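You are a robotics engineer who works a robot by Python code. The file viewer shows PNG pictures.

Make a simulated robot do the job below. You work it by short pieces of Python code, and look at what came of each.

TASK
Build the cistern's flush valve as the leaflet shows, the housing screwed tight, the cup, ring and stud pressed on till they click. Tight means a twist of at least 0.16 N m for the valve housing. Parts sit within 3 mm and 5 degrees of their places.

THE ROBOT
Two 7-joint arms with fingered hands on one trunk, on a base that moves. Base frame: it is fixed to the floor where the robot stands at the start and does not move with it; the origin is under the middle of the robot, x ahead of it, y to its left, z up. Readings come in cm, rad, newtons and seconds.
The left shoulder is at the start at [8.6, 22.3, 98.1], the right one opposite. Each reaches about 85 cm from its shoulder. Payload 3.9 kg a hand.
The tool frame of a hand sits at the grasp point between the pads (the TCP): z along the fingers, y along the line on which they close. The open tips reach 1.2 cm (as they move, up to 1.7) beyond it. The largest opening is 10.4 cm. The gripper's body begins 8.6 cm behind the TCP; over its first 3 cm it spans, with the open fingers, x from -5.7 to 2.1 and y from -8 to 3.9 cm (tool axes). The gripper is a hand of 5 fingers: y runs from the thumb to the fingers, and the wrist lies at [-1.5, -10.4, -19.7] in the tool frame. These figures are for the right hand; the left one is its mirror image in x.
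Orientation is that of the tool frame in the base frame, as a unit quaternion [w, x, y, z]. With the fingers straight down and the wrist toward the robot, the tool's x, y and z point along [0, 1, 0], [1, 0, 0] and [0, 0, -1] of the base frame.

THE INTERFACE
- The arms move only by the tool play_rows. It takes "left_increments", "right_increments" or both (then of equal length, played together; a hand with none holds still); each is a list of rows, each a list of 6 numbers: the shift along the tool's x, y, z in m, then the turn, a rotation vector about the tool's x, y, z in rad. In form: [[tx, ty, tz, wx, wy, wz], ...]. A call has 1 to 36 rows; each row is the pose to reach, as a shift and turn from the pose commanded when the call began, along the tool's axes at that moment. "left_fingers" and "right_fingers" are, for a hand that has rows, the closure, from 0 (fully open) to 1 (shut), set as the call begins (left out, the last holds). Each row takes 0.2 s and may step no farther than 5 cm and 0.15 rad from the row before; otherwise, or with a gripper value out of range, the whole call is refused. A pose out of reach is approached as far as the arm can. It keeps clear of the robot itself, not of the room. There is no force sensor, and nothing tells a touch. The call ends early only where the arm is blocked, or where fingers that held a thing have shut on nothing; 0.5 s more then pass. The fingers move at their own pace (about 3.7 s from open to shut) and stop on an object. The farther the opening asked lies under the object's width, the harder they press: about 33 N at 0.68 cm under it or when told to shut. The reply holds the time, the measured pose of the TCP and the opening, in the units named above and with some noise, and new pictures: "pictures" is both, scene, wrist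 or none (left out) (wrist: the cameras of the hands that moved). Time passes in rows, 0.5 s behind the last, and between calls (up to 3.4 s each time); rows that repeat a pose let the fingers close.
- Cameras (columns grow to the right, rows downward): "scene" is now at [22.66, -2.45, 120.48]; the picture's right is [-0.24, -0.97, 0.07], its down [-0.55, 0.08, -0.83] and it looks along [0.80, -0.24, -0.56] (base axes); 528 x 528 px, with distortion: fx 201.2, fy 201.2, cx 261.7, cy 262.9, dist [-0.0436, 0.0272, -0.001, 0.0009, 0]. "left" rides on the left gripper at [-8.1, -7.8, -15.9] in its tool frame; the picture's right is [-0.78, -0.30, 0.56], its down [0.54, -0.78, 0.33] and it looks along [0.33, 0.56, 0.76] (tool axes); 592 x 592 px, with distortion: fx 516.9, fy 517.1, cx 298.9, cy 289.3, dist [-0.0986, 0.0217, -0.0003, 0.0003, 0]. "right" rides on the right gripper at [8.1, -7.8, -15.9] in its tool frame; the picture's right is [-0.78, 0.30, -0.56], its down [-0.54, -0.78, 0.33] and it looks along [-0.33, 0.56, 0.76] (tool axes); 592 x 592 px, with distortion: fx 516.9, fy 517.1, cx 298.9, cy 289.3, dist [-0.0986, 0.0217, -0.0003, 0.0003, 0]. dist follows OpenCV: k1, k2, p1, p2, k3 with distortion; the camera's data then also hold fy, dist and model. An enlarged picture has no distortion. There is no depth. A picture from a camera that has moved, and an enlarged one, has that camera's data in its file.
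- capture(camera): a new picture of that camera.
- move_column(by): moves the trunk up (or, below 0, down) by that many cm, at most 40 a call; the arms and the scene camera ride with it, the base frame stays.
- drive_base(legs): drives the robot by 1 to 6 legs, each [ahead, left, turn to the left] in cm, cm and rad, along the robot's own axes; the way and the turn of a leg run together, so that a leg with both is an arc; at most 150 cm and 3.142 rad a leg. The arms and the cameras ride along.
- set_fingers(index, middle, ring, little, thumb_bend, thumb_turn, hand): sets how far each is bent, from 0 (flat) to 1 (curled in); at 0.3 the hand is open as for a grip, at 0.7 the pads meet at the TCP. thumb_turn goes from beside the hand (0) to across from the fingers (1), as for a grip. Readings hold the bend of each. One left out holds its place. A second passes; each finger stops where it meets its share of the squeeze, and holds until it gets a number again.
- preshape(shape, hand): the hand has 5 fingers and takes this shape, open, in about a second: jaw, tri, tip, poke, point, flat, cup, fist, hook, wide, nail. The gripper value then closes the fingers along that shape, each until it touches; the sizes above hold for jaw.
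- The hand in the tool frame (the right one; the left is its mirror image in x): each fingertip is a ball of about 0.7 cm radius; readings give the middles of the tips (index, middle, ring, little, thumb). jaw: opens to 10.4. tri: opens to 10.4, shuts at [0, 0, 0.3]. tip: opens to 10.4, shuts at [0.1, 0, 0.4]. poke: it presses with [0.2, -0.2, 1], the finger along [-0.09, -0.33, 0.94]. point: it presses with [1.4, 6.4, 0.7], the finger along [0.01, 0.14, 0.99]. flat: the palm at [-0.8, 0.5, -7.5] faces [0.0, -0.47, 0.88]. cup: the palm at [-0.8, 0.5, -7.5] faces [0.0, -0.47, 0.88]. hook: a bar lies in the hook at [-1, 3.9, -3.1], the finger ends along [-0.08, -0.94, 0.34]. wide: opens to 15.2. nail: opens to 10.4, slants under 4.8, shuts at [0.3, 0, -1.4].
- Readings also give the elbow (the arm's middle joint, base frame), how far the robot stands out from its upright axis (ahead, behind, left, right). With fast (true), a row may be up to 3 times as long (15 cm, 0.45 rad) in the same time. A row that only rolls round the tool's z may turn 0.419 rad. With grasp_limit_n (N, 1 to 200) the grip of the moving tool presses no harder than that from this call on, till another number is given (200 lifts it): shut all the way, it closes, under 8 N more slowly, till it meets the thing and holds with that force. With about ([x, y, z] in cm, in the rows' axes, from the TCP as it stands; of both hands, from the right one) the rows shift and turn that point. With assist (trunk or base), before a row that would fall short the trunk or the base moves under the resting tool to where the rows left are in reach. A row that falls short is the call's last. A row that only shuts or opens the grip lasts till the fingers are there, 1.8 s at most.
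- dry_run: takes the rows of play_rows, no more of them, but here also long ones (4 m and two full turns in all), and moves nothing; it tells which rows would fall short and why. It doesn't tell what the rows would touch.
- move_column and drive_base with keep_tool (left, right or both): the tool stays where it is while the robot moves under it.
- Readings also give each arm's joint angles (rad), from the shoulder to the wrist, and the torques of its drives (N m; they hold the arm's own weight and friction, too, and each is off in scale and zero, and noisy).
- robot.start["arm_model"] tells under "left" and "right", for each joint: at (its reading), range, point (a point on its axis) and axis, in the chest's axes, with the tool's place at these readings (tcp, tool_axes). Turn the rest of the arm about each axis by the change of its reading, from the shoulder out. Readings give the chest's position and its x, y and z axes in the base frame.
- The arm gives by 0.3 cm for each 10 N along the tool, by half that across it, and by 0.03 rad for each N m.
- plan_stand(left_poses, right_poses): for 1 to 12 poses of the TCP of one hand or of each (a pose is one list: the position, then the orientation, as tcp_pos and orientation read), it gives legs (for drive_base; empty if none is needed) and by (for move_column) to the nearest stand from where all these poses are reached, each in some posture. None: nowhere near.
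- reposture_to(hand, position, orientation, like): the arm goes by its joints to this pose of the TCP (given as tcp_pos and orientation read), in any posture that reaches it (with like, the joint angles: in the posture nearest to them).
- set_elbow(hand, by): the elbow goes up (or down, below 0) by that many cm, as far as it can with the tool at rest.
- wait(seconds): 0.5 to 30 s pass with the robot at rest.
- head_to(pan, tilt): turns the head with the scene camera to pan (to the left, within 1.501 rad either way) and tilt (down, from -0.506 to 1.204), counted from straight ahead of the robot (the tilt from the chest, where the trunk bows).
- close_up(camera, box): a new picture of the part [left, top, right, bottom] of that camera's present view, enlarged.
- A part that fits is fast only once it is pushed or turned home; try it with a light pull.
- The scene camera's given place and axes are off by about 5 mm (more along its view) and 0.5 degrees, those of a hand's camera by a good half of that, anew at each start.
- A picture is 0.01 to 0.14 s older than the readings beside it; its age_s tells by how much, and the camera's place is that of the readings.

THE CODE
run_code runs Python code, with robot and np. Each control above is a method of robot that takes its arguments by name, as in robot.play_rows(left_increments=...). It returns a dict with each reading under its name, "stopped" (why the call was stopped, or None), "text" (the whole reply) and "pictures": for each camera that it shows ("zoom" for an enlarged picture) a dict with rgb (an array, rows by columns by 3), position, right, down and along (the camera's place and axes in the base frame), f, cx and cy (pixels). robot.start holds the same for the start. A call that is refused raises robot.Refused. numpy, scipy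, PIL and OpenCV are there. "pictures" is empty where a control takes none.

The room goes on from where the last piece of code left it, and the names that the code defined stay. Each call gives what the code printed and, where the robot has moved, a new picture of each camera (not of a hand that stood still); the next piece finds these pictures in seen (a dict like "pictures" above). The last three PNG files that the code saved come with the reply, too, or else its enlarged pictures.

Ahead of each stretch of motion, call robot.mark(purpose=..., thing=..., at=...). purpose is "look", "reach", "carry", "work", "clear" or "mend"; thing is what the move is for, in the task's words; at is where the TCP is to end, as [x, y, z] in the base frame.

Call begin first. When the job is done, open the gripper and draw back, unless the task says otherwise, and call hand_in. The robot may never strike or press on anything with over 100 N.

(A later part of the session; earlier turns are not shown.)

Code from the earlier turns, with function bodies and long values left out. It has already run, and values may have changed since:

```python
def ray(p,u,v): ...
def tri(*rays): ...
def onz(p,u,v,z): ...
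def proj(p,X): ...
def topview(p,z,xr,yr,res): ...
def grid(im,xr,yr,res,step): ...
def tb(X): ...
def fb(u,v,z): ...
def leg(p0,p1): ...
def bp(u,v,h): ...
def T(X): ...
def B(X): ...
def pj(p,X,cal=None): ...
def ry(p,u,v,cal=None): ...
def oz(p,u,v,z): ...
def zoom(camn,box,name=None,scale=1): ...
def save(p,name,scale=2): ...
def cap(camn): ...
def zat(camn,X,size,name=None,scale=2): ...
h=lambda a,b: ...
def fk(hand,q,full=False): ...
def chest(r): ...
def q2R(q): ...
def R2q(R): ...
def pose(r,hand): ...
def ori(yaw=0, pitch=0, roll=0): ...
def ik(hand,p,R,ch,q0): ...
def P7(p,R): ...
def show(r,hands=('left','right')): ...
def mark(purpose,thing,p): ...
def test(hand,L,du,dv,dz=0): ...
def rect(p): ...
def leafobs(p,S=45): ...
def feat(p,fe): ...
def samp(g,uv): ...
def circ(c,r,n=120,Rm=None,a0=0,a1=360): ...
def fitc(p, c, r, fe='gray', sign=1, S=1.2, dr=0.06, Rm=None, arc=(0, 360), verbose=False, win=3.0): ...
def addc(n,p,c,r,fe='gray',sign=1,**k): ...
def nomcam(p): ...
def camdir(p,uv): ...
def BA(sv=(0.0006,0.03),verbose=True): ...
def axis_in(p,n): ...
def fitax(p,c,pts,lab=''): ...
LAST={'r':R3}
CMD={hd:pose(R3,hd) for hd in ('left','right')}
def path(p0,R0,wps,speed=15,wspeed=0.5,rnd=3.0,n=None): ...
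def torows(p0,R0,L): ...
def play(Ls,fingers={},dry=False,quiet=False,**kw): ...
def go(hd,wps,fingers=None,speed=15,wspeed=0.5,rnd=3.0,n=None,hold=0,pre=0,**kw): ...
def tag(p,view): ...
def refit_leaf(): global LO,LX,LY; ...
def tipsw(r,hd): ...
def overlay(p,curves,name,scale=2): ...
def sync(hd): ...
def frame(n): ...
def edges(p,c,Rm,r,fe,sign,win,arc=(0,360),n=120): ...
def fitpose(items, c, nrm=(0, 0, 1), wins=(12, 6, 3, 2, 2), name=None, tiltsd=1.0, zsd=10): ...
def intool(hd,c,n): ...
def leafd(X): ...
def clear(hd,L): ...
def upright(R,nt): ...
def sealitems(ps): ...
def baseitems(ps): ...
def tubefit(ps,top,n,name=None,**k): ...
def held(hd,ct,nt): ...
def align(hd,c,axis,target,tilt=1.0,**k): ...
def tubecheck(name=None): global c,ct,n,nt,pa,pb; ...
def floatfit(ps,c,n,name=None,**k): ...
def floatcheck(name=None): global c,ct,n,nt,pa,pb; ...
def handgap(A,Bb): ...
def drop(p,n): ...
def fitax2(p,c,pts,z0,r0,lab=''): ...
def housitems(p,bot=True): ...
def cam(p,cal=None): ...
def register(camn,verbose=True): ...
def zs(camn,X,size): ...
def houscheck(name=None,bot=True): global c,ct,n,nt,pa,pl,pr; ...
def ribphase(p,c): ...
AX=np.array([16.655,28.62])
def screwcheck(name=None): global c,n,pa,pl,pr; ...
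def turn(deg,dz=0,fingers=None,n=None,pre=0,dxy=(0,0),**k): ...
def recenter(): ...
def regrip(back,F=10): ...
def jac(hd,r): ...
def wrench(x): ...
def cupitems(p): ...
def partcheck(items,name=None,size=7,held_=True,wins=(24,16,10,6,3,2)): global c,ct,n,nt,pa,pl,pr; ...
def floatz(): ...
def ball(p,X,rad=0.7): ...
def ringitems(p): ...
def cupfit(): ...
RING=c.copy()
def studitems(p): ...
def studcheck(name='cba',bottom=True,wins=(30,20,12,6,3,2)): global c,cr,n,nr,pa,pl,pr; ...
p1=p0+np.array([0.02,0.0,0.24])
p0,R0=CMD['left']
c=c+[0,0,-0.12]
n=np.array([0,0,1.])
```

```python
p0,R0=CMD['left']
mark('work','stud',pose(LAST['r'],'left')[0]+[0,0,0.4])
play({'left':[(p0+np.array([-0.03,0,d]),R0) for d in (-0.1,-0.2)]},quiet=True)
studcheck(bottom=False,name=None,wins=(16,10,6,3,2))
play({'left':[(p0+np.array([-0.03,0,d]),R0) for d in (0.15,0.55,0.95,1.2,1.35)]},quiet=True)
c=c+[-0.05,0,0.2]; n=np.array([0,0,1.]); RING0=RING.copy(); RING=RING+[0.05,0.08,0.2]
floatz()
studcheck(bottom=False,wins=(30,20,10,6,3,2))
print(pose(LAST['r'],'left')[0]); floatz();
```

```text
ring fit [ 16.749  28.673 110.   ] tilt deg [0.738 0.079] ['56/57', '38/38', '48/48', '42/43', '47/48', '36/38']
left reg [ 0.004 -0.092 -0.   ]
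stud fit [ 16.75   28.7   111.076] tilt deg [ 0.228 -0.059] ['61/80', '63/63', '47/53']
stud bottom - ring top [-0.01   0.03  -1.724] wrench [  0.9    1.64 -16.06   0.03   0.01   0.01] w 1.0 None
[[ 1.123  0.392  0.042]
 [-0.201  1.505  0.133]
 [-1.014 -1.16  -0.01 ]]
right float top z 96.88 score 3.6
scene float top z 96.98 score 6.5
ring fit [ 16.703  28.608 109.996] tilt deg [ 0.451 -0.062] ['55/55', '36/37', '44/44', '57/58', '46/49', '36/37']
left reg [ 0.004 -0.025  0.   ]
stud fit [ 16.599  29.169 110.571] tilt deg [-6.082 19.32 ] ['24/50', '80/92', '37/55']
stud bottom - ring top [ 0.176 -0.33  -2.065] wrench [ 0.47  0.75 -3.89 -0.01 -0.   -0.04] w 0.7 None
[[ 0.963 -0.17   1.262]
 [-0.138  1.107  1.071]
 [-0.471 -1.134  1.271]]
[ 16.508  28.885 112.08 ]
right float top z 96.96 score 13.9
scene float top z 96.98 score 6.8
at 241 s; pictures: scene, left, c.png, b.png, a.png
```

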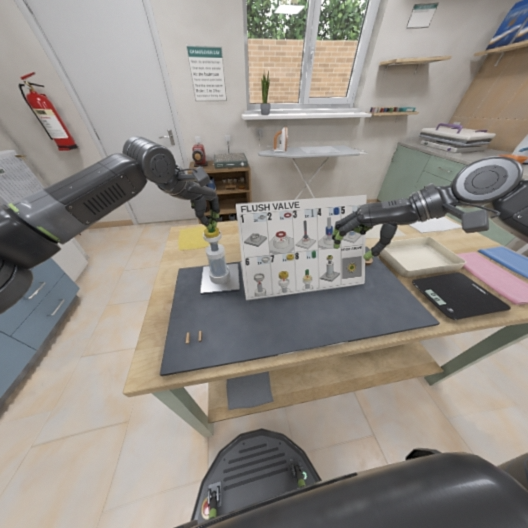

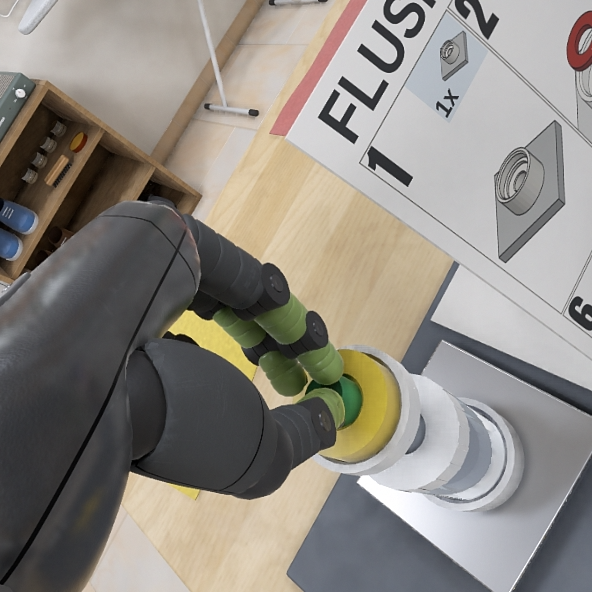

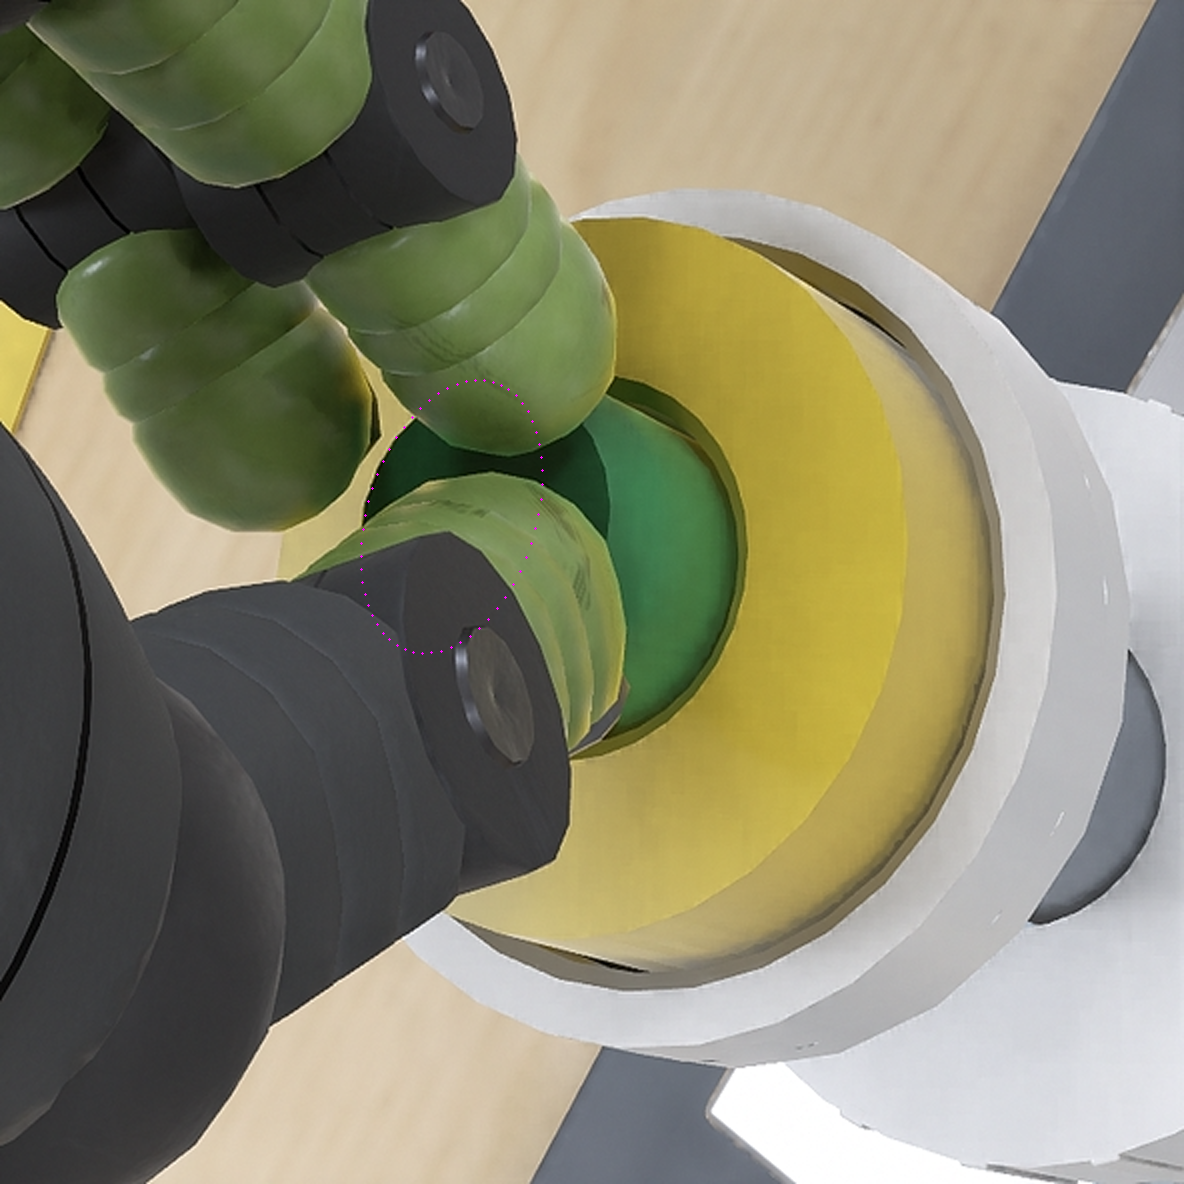

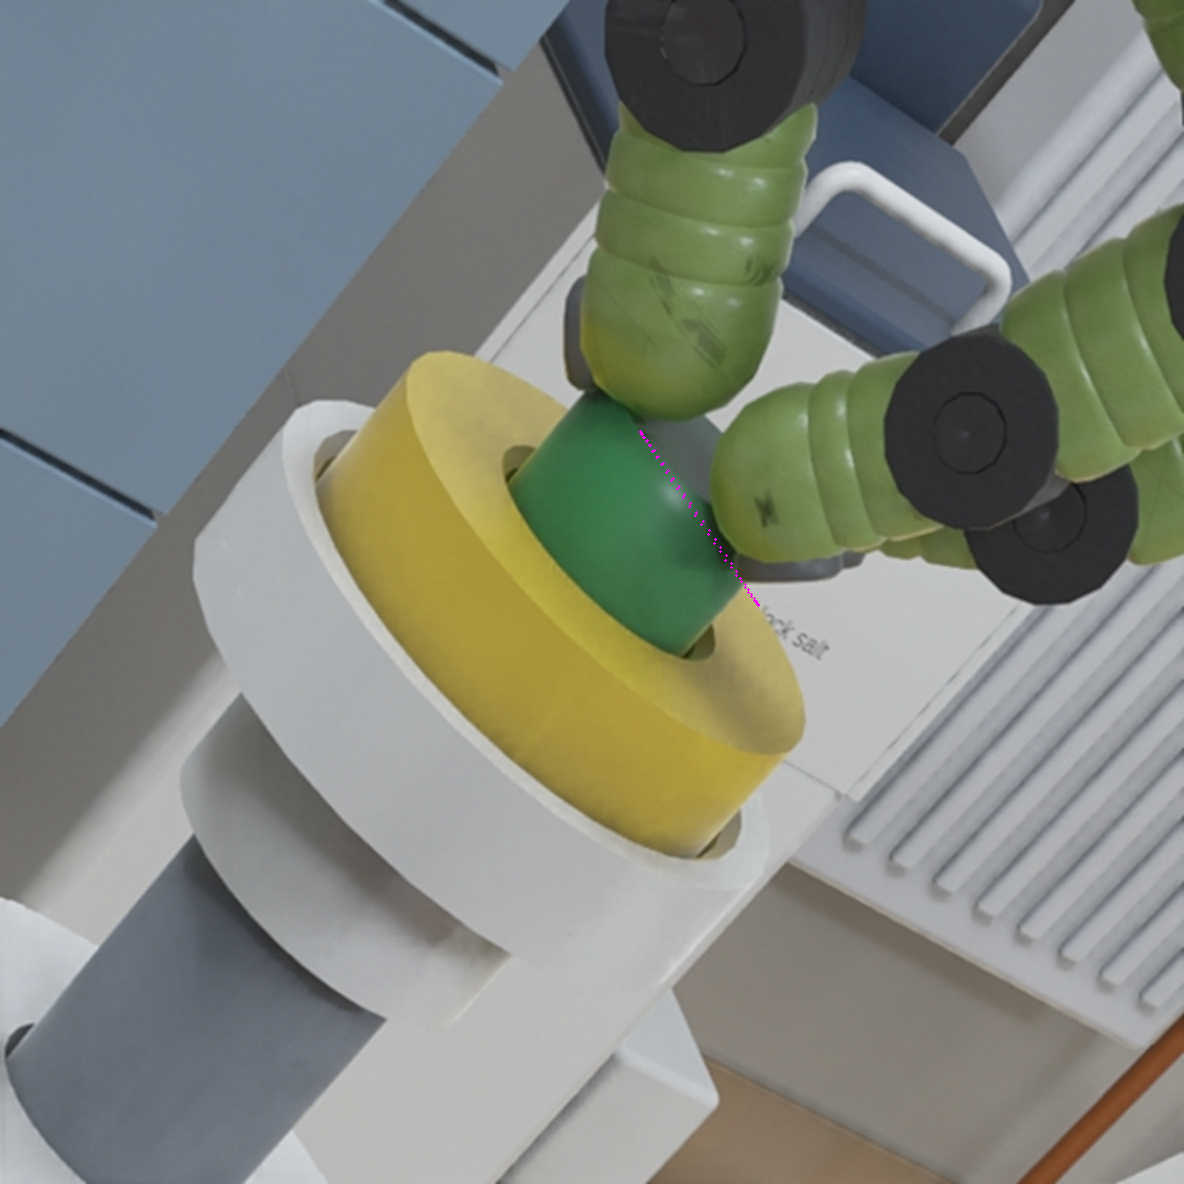

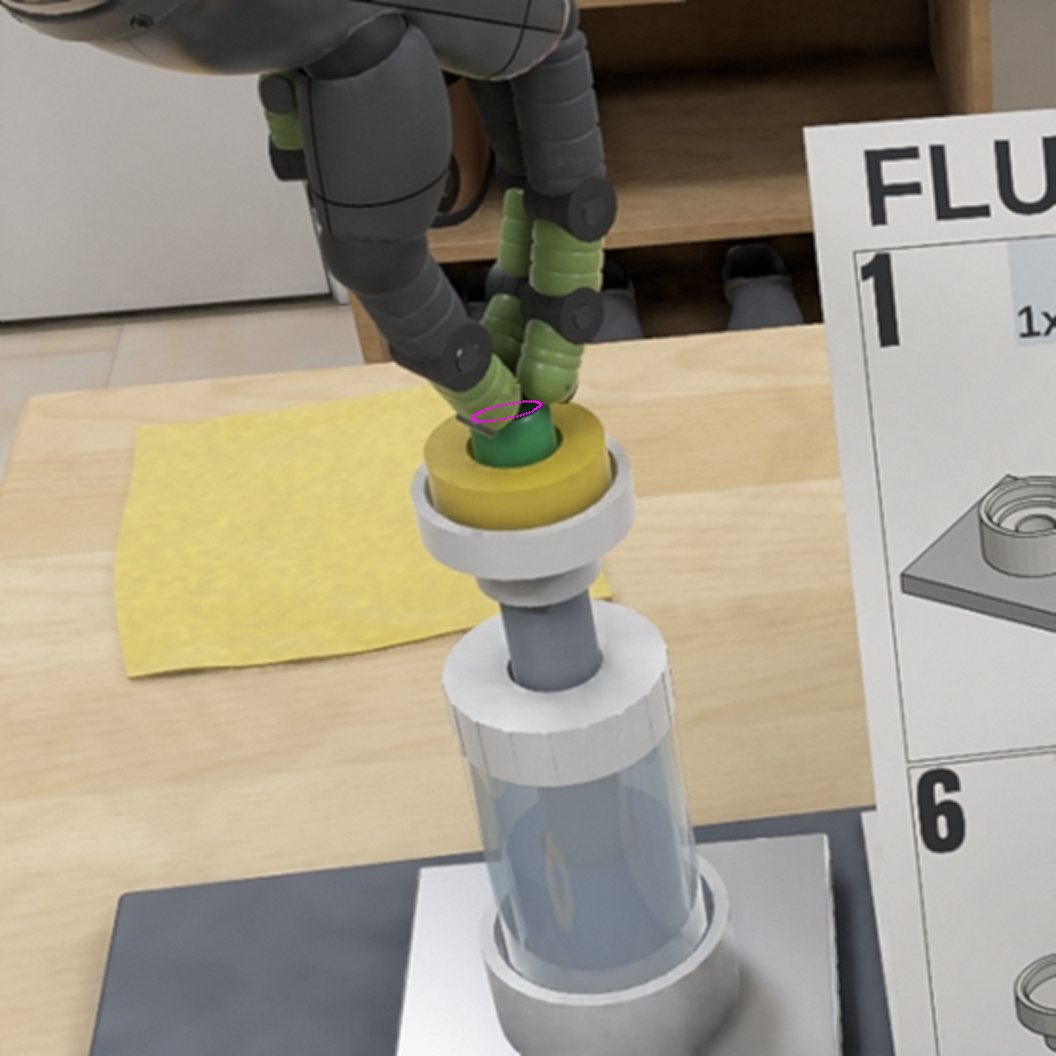

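```python
RING=np.array([16.68,28.6,109.99])
p0,R0=CMD['left']
mark('mend','stud',np.array([16.6,28.68,111.25]))
play({'left':[(p0+np.array([0.02,0,d]),R0) for d in (0.05,0.0,-0.1,-0.4,-0.68)]},{'left':0.78},quiet=True)
c=np.array([16.68,28.6,111.08]); n=np.array([0,0,1.])
studcheck(bottom=False,wins=(20,10,6,3,2))
print(pose(LAST['r'],'left')[0]); intool('left',c,n);
```

```text
ring fit [ 16.665  28.555 109.976] tilt deg [ 0.351 -0.491] ['50/52', '36/37', '47/47', '32/50', '46/48', '35/37']
left reg [0.008 0.008 0.   ]
stud fit [ 16.676  28.525 111.057] tilt deg [-0.358 -0.079] ['100/103', '113/114', '35/61']
stud bottom - ring top [ 0.028 -0.026 -1.718] wrench [ 0.22  0.25 -1.62  0.05  0.03 -0.05] w 2.26 None
[[ 1.786  1.287 -0.135]
 [ 0.428  2.295 -0.16 ]
 [-1.085 -1.365 -0.084]]
[ 16.699  28.744 111.29 ]
in tool [-0.1   -0.198  0.231] [-0.029  0.019 -0.999]
at 243 s; pictures: scene, left, c.png, b.png, a.png
```

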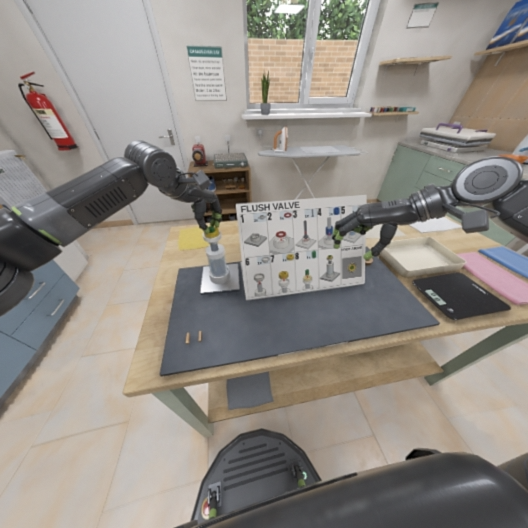

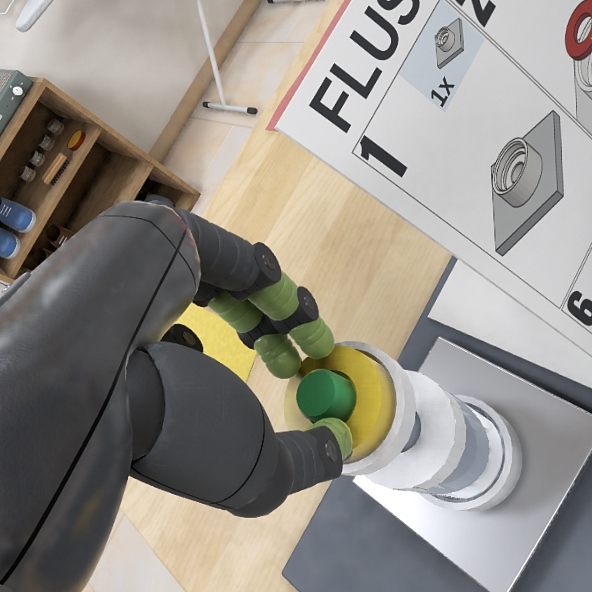

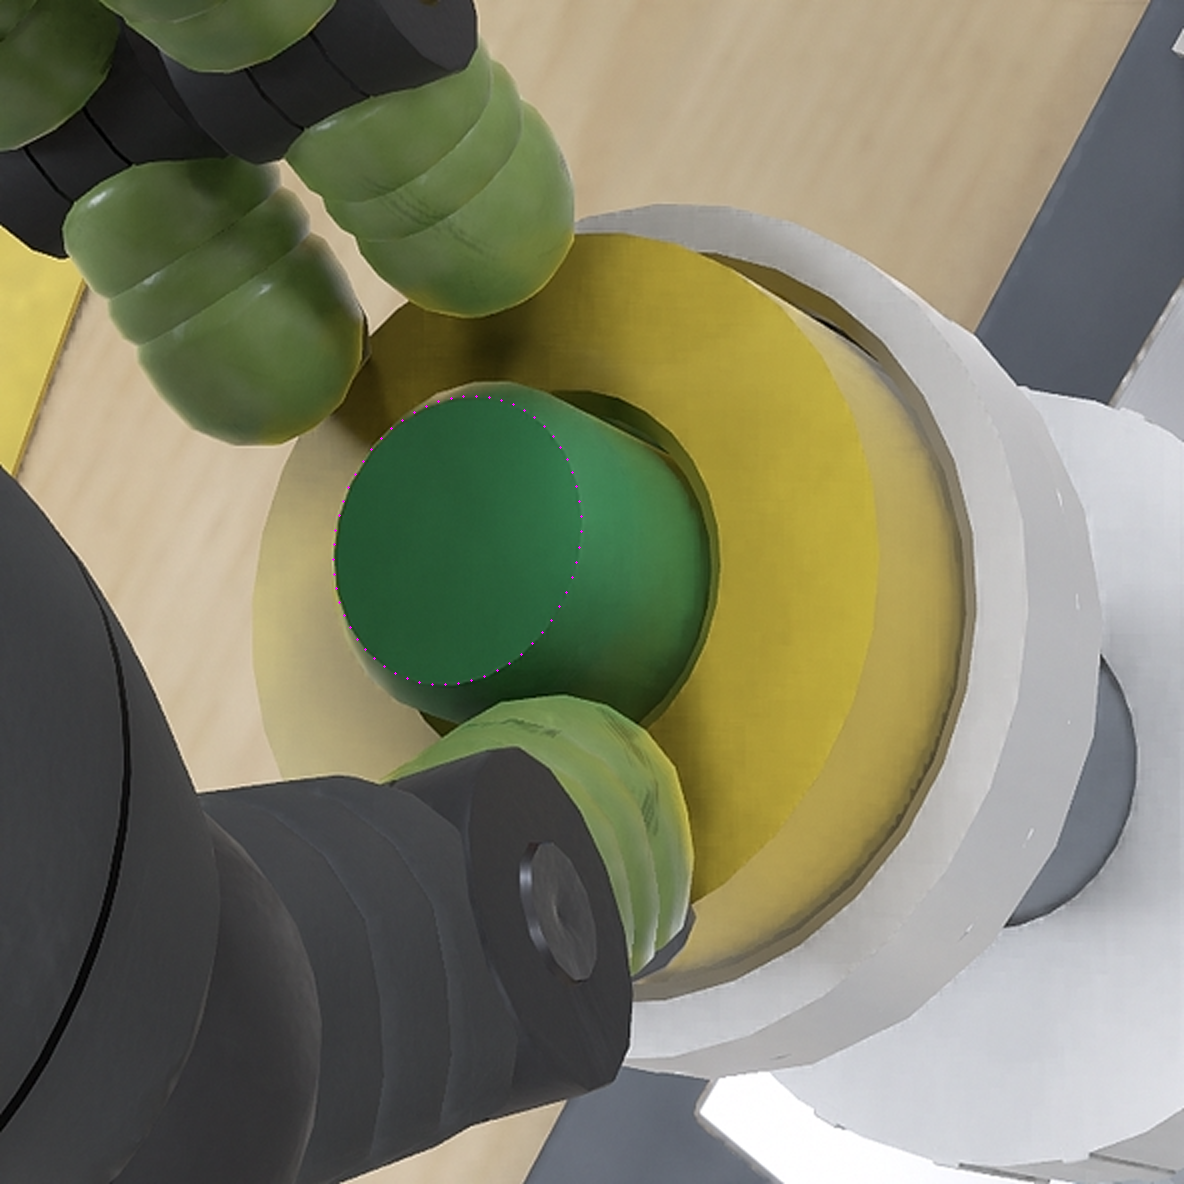

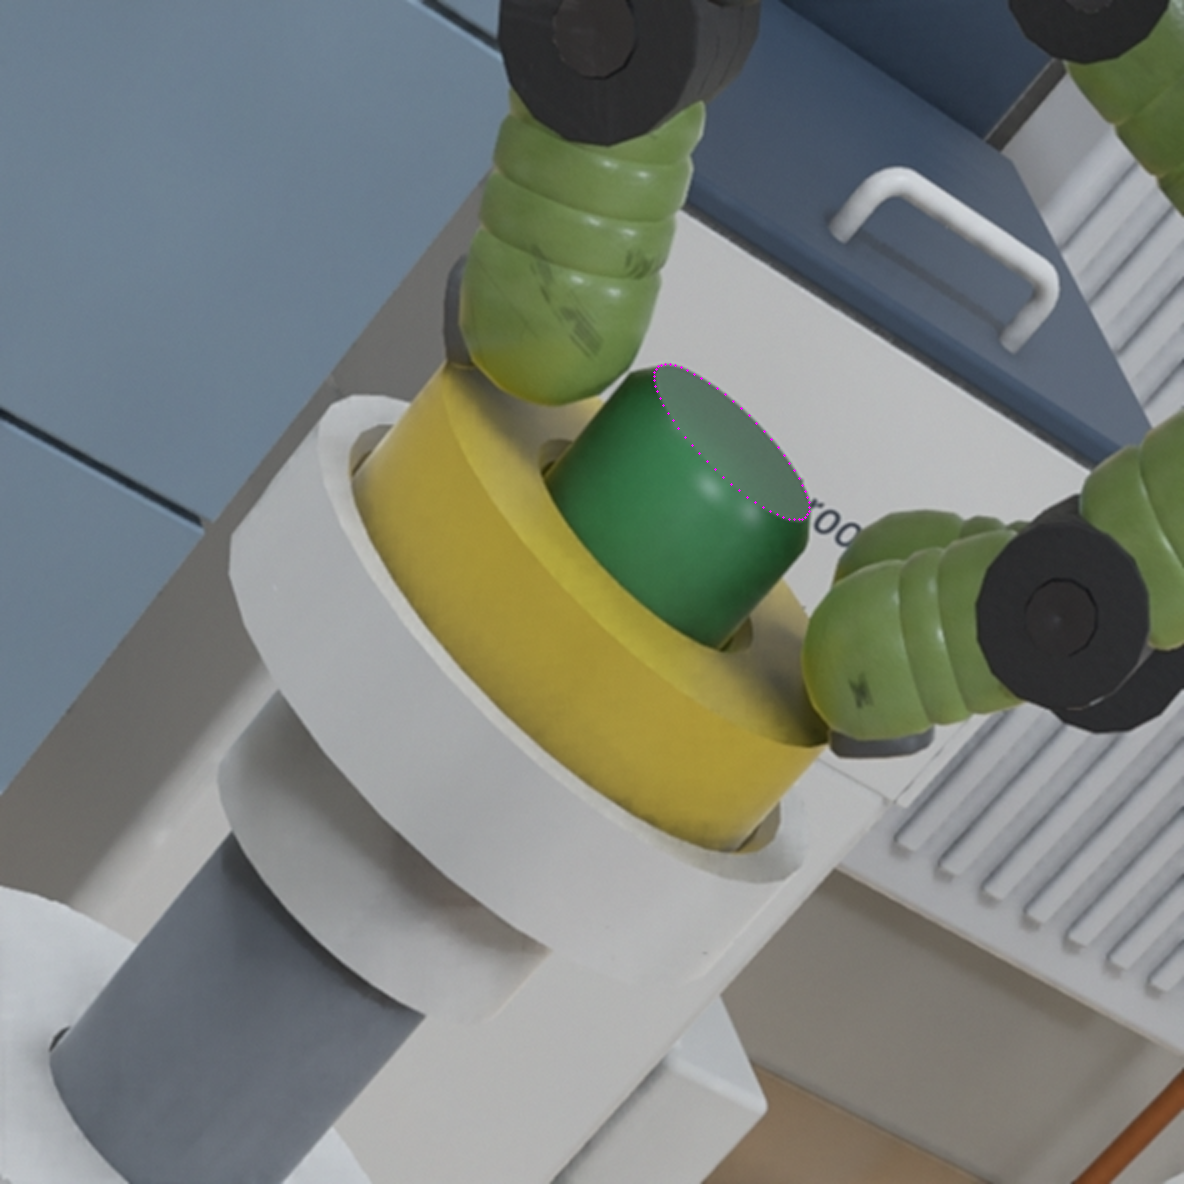

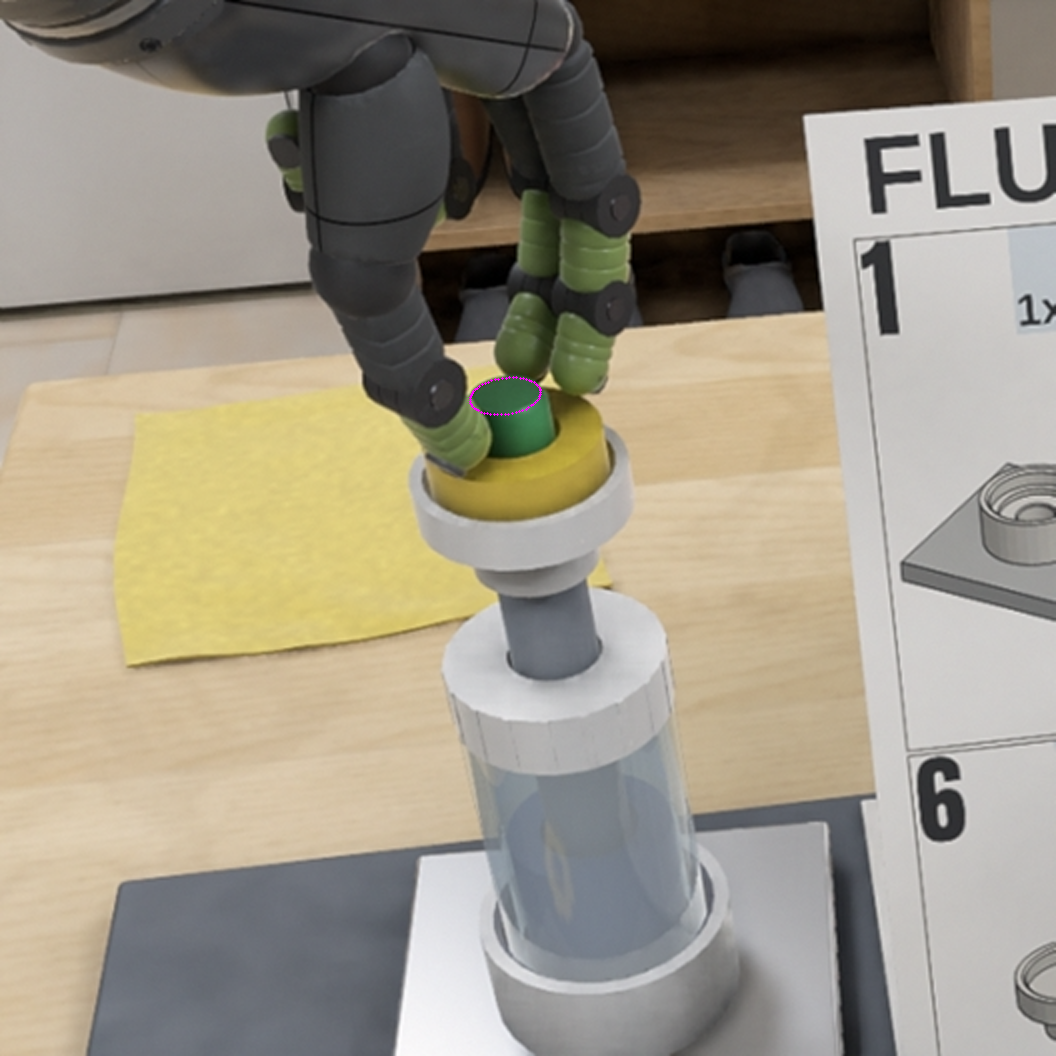

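```python
p0,R0=CMD['left']
mark('work','stud',np.array([16.65,28.7,111.6]))
play({'left':[(p0,R0)]},{'left':1.0},quiet=True,grasp_limit_n=9)
studcheck(bottom=False,name=None,wins=(20,10,6,3,2))
play({'left':[(p0+np.array([0,0,d]),R0) for d in (0.2,0.4,0.5)]},quiet=True)
RING=cr+[0,0,0.3]; c=c+[0,0,0.3]; n=np.array([0,0,1.])
studcheck(bottom=False,wins=(24,16,10,6,3,2))
print(pose(LAST['r'],'left')[0]); floatz();
```

```text
ring fit [ 16.777  28.709 109.987] tilt deg [ 0.924 -0.005] ['48/52', '37/37', '48/48', '41/46', '46/49', '39/40']
left reg [-0.01  -0.005  0.   ]
stud fit [ 16.792  28.691 111.066] tilt deg [0.231 0.434] ['91/104', '77/77', '24/57']
stud bottom - ring top [ 0.004 -0.039 -1.721] wrench [ 0.96  1.16 -3.7   0.03  0.   -0.01] w 1.03 None
[[ 1.351  0.556 -0.177]
 [-0.219  1.492 -0.161]
 [-0.849 -1.127 -0.068]]
ring fit [ 16.706  28.669 110.346] tilt deg [ 0.94  -0.176] ['52/54', '43/45', '47/47', '45/46', '46/48', '38/39']
left reg [ 0.025 -0.04   0.   ]
stud fit [ 16.714  28.665 111.419] tilt deg [ 0.166 -0.034] ['86/102', '78/79', '28/49']
stud bottom - ring top [-0.001 -0.003 -1.727] wrench [-0.67 -0.14  1.76 -0.04 -0.02  0.01] w 0.96 None
[[ 1.285  0.597 -0.17 ]
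 [-0.285  1.533 -0.154]
 [-0.915 -1.086 -0.061]]
[ 16.556  28.737 111.67 ]
right float top z 97.38 score 16.5
scene float top z 97.38 score 7.7
at 245 s; pictures: scene, left, c.png, b.png, a.png
```

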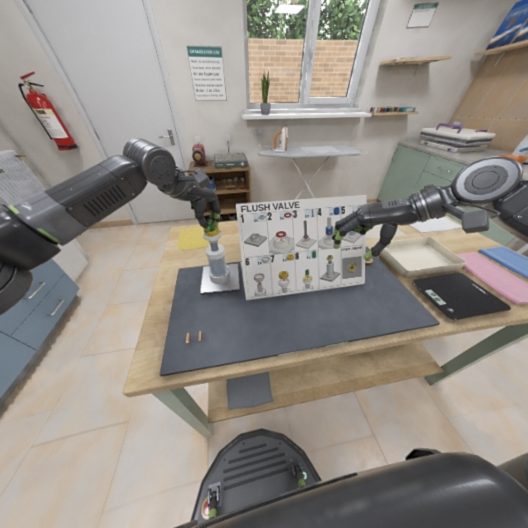

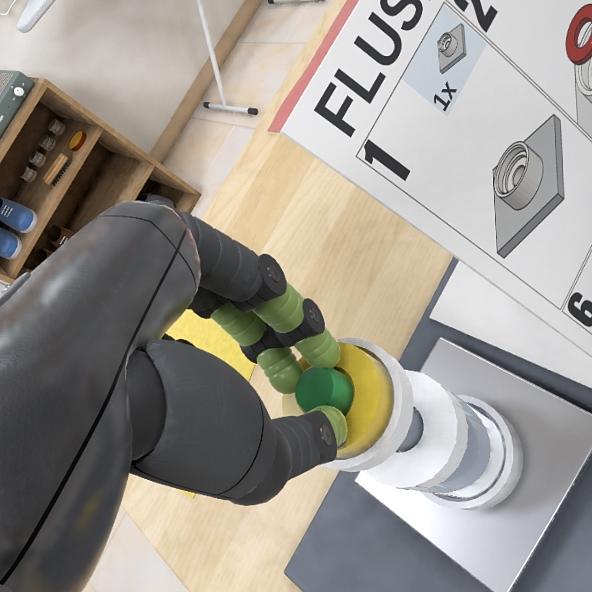

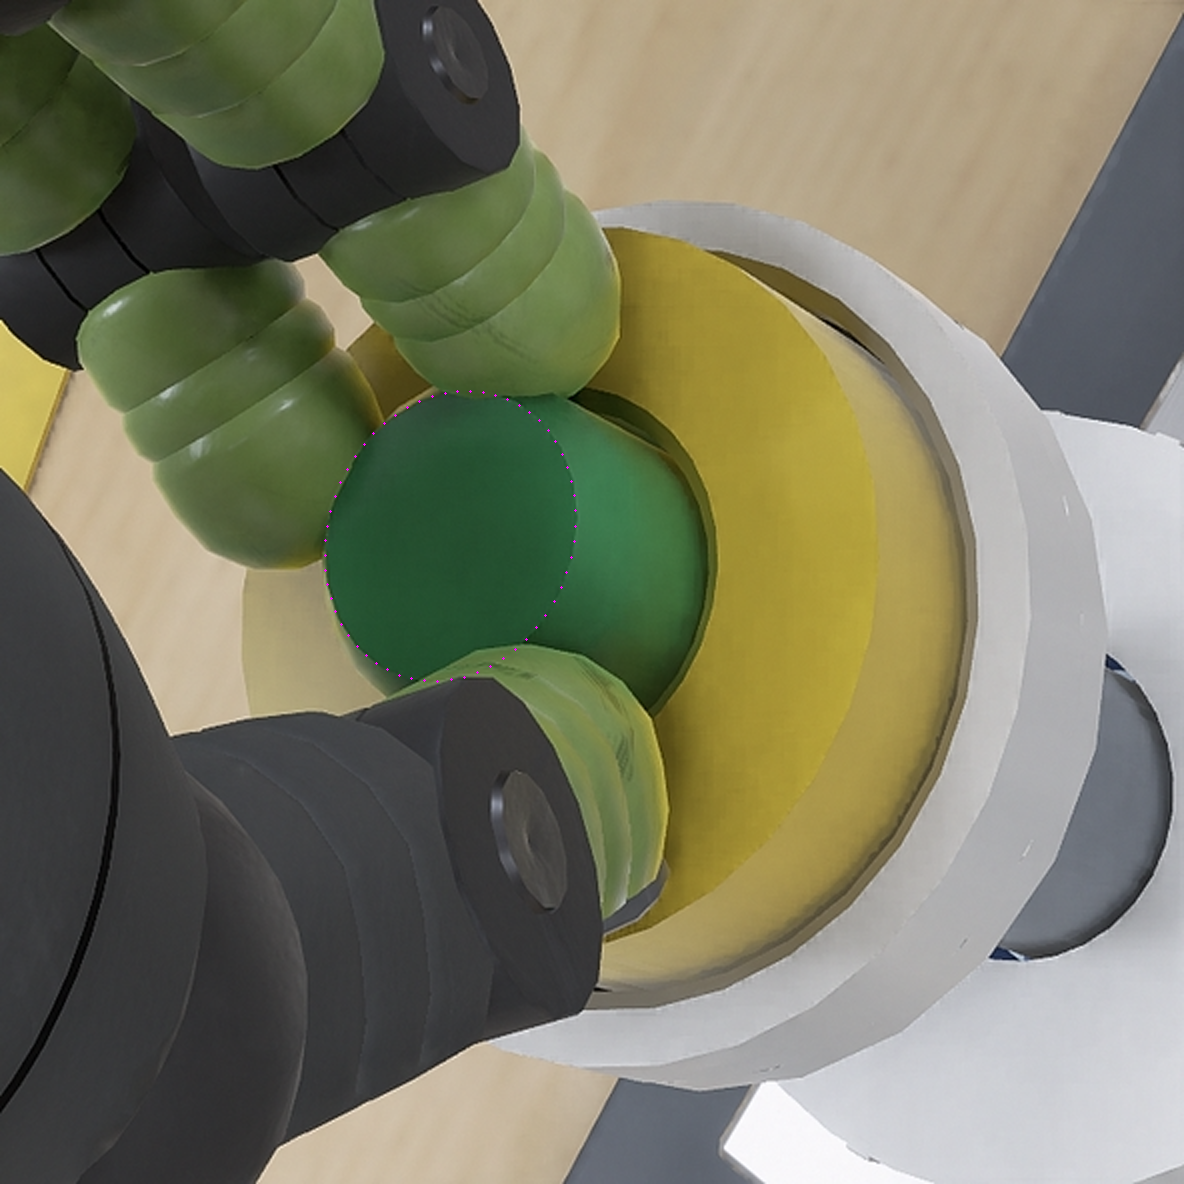

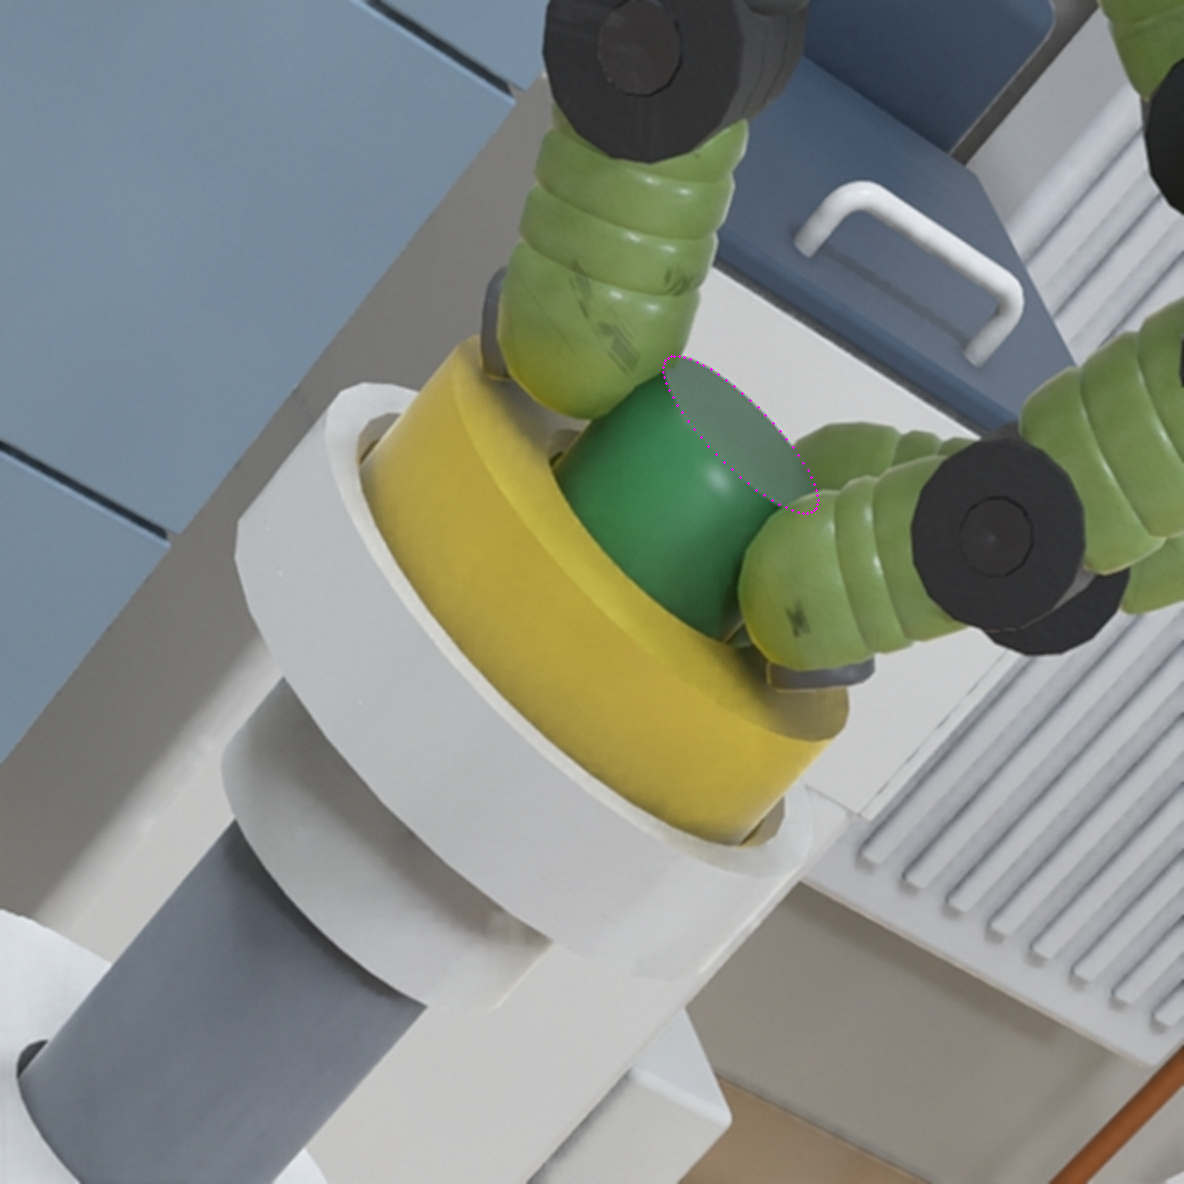

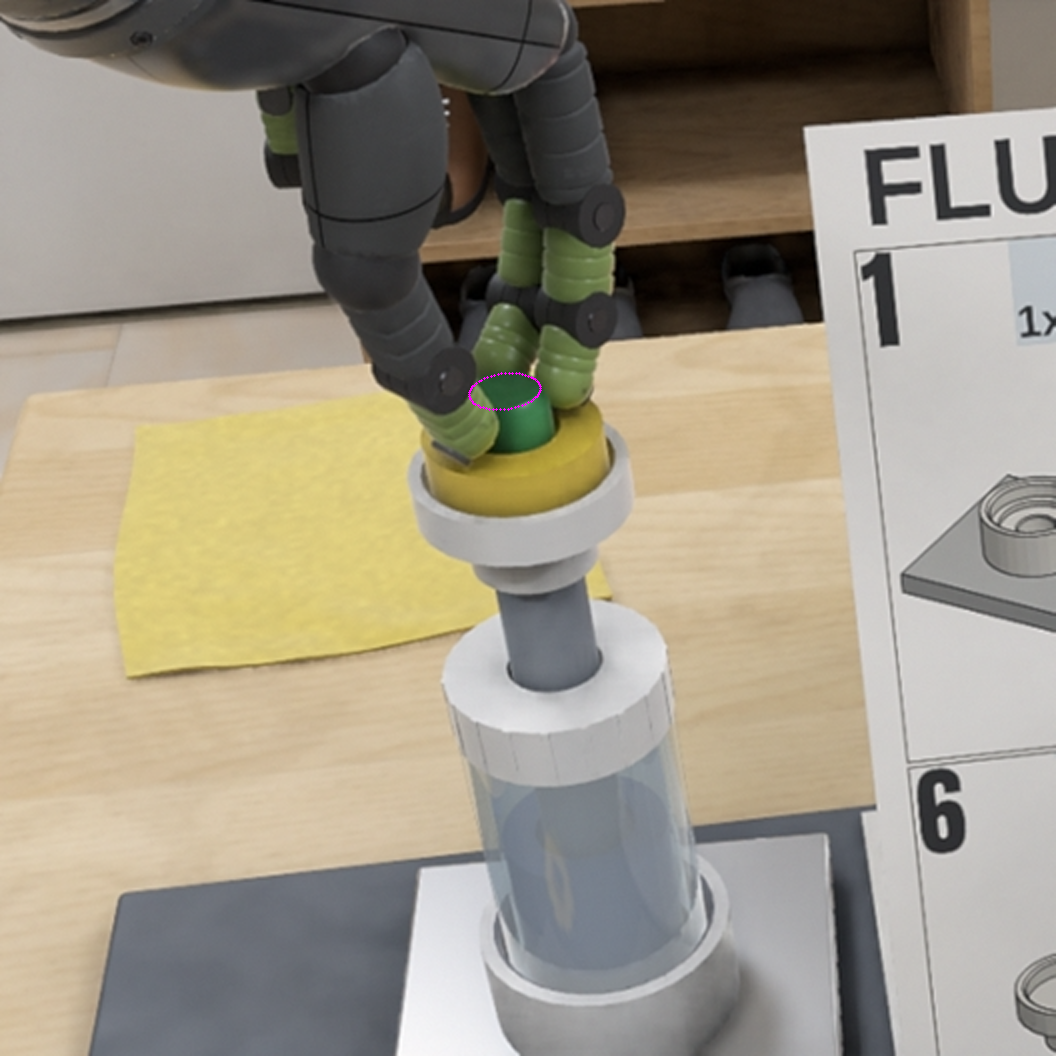

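```python
p0,R0=CMD['left']
tgt=p0+np.array([-0.07,-0.07,-0.45])
mark('work','stud',pose(LAST['r'],'left')[0]+tgt-p0)
go('left',[(tgt,None)],n=3,quiet=True)
print(pose(LAST['r'],'left')[0],np.round(wrench(LAST['r']),2))
end=np.array([8.0,12.0,116.0])
mark('clear','stud',end)
play({'left':[CMD['left']]},{'left':0.7},quiet=True)
print('w',LAST['r']['left_width'],pose(LAST['r'],'left')[0])
wps=[(np.r_[tgt[:2],115.5],None),(end,ori(-35,0,0))]
L=path(*CMD['left'],wps,speed=14,rnd=1.5)
clear('left',L); play({'left':L},dry=True); print(np.round([p for p,R in L],1))
RING=np.array([16.66,28.6,109.99]); c=np.array([16.66,28.6,111.07]); n=np.array([0,0,1.])
studcheck(bottom=False,wins=(24,16,10,6,3,2),name=None); floatz();
```

```text
[ 16.437  28.655 111.41 ] [-0.02  1.01 -1.8   0.01 -0.04 -0.13]
w 3.06 [ 16.472  28.77  111.23 ]
leaflet clearance (cm,row,sphere) (np.float64(3.3), 0, 0)
12 every row is in reach
left fingertips at the last pose, as now bent (base frame): [[73.9, -15.3, 115.6], [72.1, -14.9, 115.6], [69.9, -17.4, 121.6], [68.8, -17.3, 122.3], [71.9, -19.7, 115.7]]
[[ 16.6  28.9 111.8]
 [ 16.6  28.9 113.1]
 [ 16.4  28.6 115. ]
 [ 15.5  26.8 115.6]
 [ 14.4  24.6 115.6]
 [ 13.2  22.3 115.7]
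 [ 12.1  20.1 115.8]
 [ 11.   17.8 115.8]
 [  9.8  15.6 115.9]
 [  8.8  13.6 116. ]
 [  8.2  12.4 116. ]
 [  8.   12.  116. ]]
ring fit [ 16.544  28.637 109.951] tilt deg [ 0.184 -0.267] ['53/53', '41/43', '42/42', '35/44', '42/49', '36/38']
left reg [-0.007 -0.01  -0.   ]
stud fit [ 16.536  28.64  111.036] tilt deg [-0.173 -0.36 ] ['94/109', '114/115', '42/54']
stud bottom - ring top [ 0.     0.02  -1.716] wrench [-0.13  0.24 -0.12 -0.   -0.01  0.02] w 3.06 None
[[ 2.045  1.507 -0.161]
 [ 0.513  2.547 -0.14 ]
 [-1.439 -1.826 -0.173]]
right float top z 97.00 score 16.7
scene float top z 97.02 score 6.6
at 248 s; pictures: scene, left, 1081_zoom.png, 1083_zoom.png, 1085_zoom.png
```

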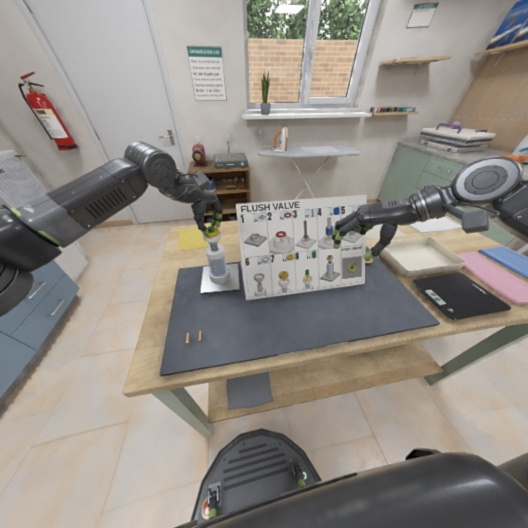

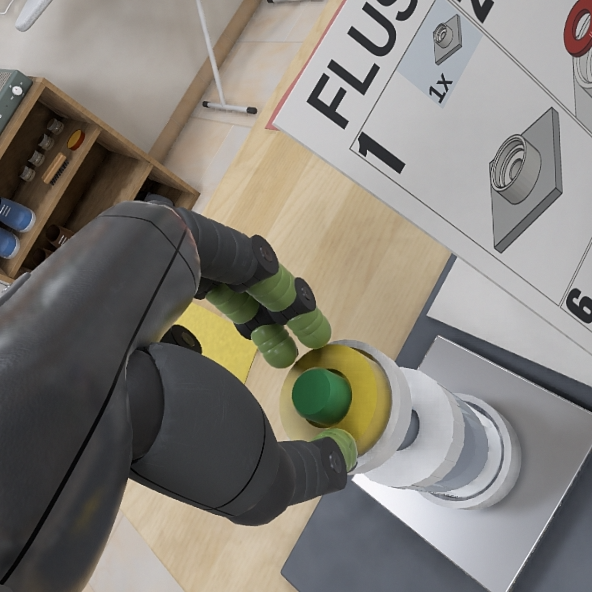

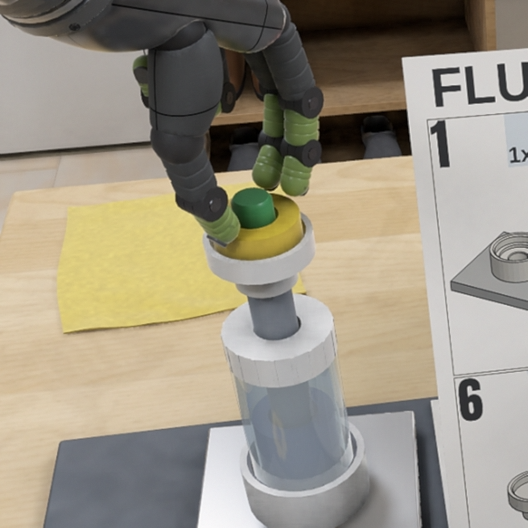

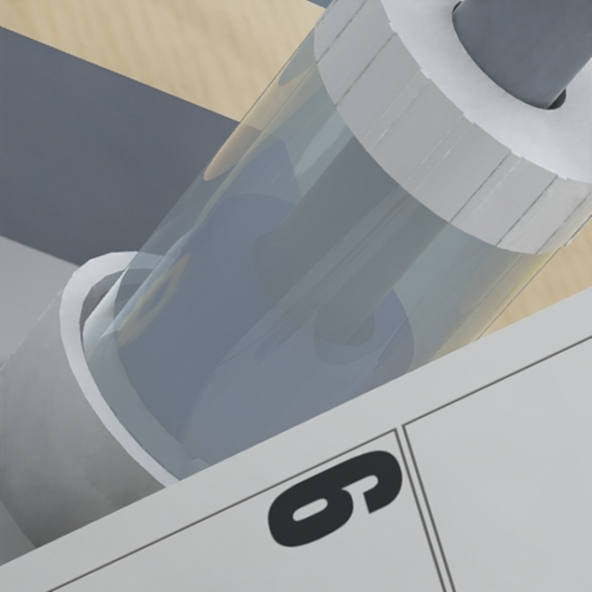

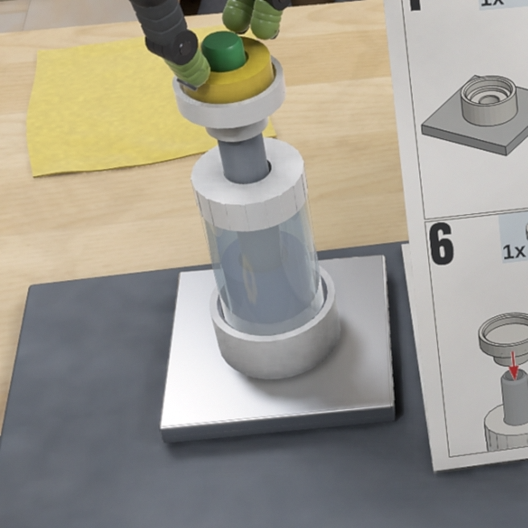

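```python
mark('clear','flush valve',end)
play({'left':L},{'left':0.0},quiet=True)
show(LAST['r'])
import io,contextlib
for k in ('scene','right'): register(k)
pr=zs('right',np.r_[AX,109],8); pa=zs('scene',np.r_[AX,106],8)
it=[]
for p in (pr,pa): it+=ringitems(p)[:3]
print('ring'); cr,nr=fitpose(it,RING,(0,0,1),wins=(16,10,5,3,2))
print('cup'); cc,nc=fitpose([(p,dz,2.70,'gray',0,'near') for p in (pr,pa) for dz in (0,-1.2)],cr-nr,nr,wins=(10,5,3,2),tiltsd=0.01)
print('stud'); cs,ns=fitpose([(pr,0,0.84,'gr',0,'all'),(pa,0,0.84,'gray',0,'all')],cr+1.08*nr,nr,wins=(10,5,3,2),tiltsd=0.01)
ph=zs('right',np.r_[AX,103],8)
try:
    i1=fitc(ph,np.r_[AX,103.16],2.85,'gray',1,S=0,dr=0.06,arc=(0,360),verbose=True)
except Exception as e: print(e)
floatz()
zat('scene',np.r_[AX,100.5],24,'a',2); zat('right',np.r_[AX,102],22,'b',2); zoom('scene',[110,160,400,450],'c',2)
```

```text
t 251.8 stopped None {"left joints allow a turn about the tool's z of": [2.967, -2.967]}
left [  8.066  11.82  116.05 ] ypr [-35.01   0.01  -0.11] w 10.18 tri bend [0.31, 0.3, 0.95, 0.96, 0.3, 0.97]
  tips [[-0.81, 5.83, 0.3], [0.76, 5.92, 0.42], [2.54, -0.67, -5.65], [3.61, -0.91, -6.17], [-0.01, -6.03, 0.22]]
  q [1.792, 0.831, -1.292, 1.972, 1.532, -1.349, 0.555] tau [13.25, -0.58, 5.41, -2.73, -0.44, 0.58, -0.04] elbow [-24.95   -8.093 125.18 ]
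right [ 49.9     9.886 113.07 ] ypr [59.91 14.97  0.27] w 5.91 tri bend [0.47, 0.46, 0.95, 0.96, 0.48, 1.0]
  tips [[0.83, 3.67, 0.42], [-0.9, 3.66, 0.35], [-2.52, -0.75, -5.51], [-3.57, -0.84, -6.16], [0.03, -3.85, 0.3]]
  q [1.419, 1.447, -1.075, 1.897, 2.143, -1.112, -0.599] tau [7.36, 1.81, 7.11, -0.34, 0.46, 0.61, 0.05] elbow [ 75.469 -22.614 120.07 ]
chest [ 21.291 -34.041 120.25 ] [-0.395  0.918 -0.022] trunk [-31.8, 7.3] base [ 20.793 -31.785] 1.977
fit [16.714 28.639 93.864] tilt deg [-0. -0.] ['63/65', '85/89']
fit [16.927 28.586 93.864] tilt deg [-0.  0.] ['47/51', '43/47']
ring
fit [ 16.541  28.587 109.942] tilt deg [-0.229  0.089] ['33/33', '50/50', '82/83', '18/29', '24/50', '46/102']
cup
fit [ 16.701  28.705 108.943] tilt deg [-4.514 -1.326] ['24/32', '4/13', '32/45', '36/41']
stud
fit [ 16.544  28.606 111.036] tilt deg [0.394 0.574] ['73/78', '74/110']
right [ 16.669  28.562 103.16 ] r 2.903 n 112 med 0.28
right float top z 97.00 score 16.8
scene float top z 97.02 score 7.3
at 252 s; pictures: scene, left, a.png, b.png, c.png
```

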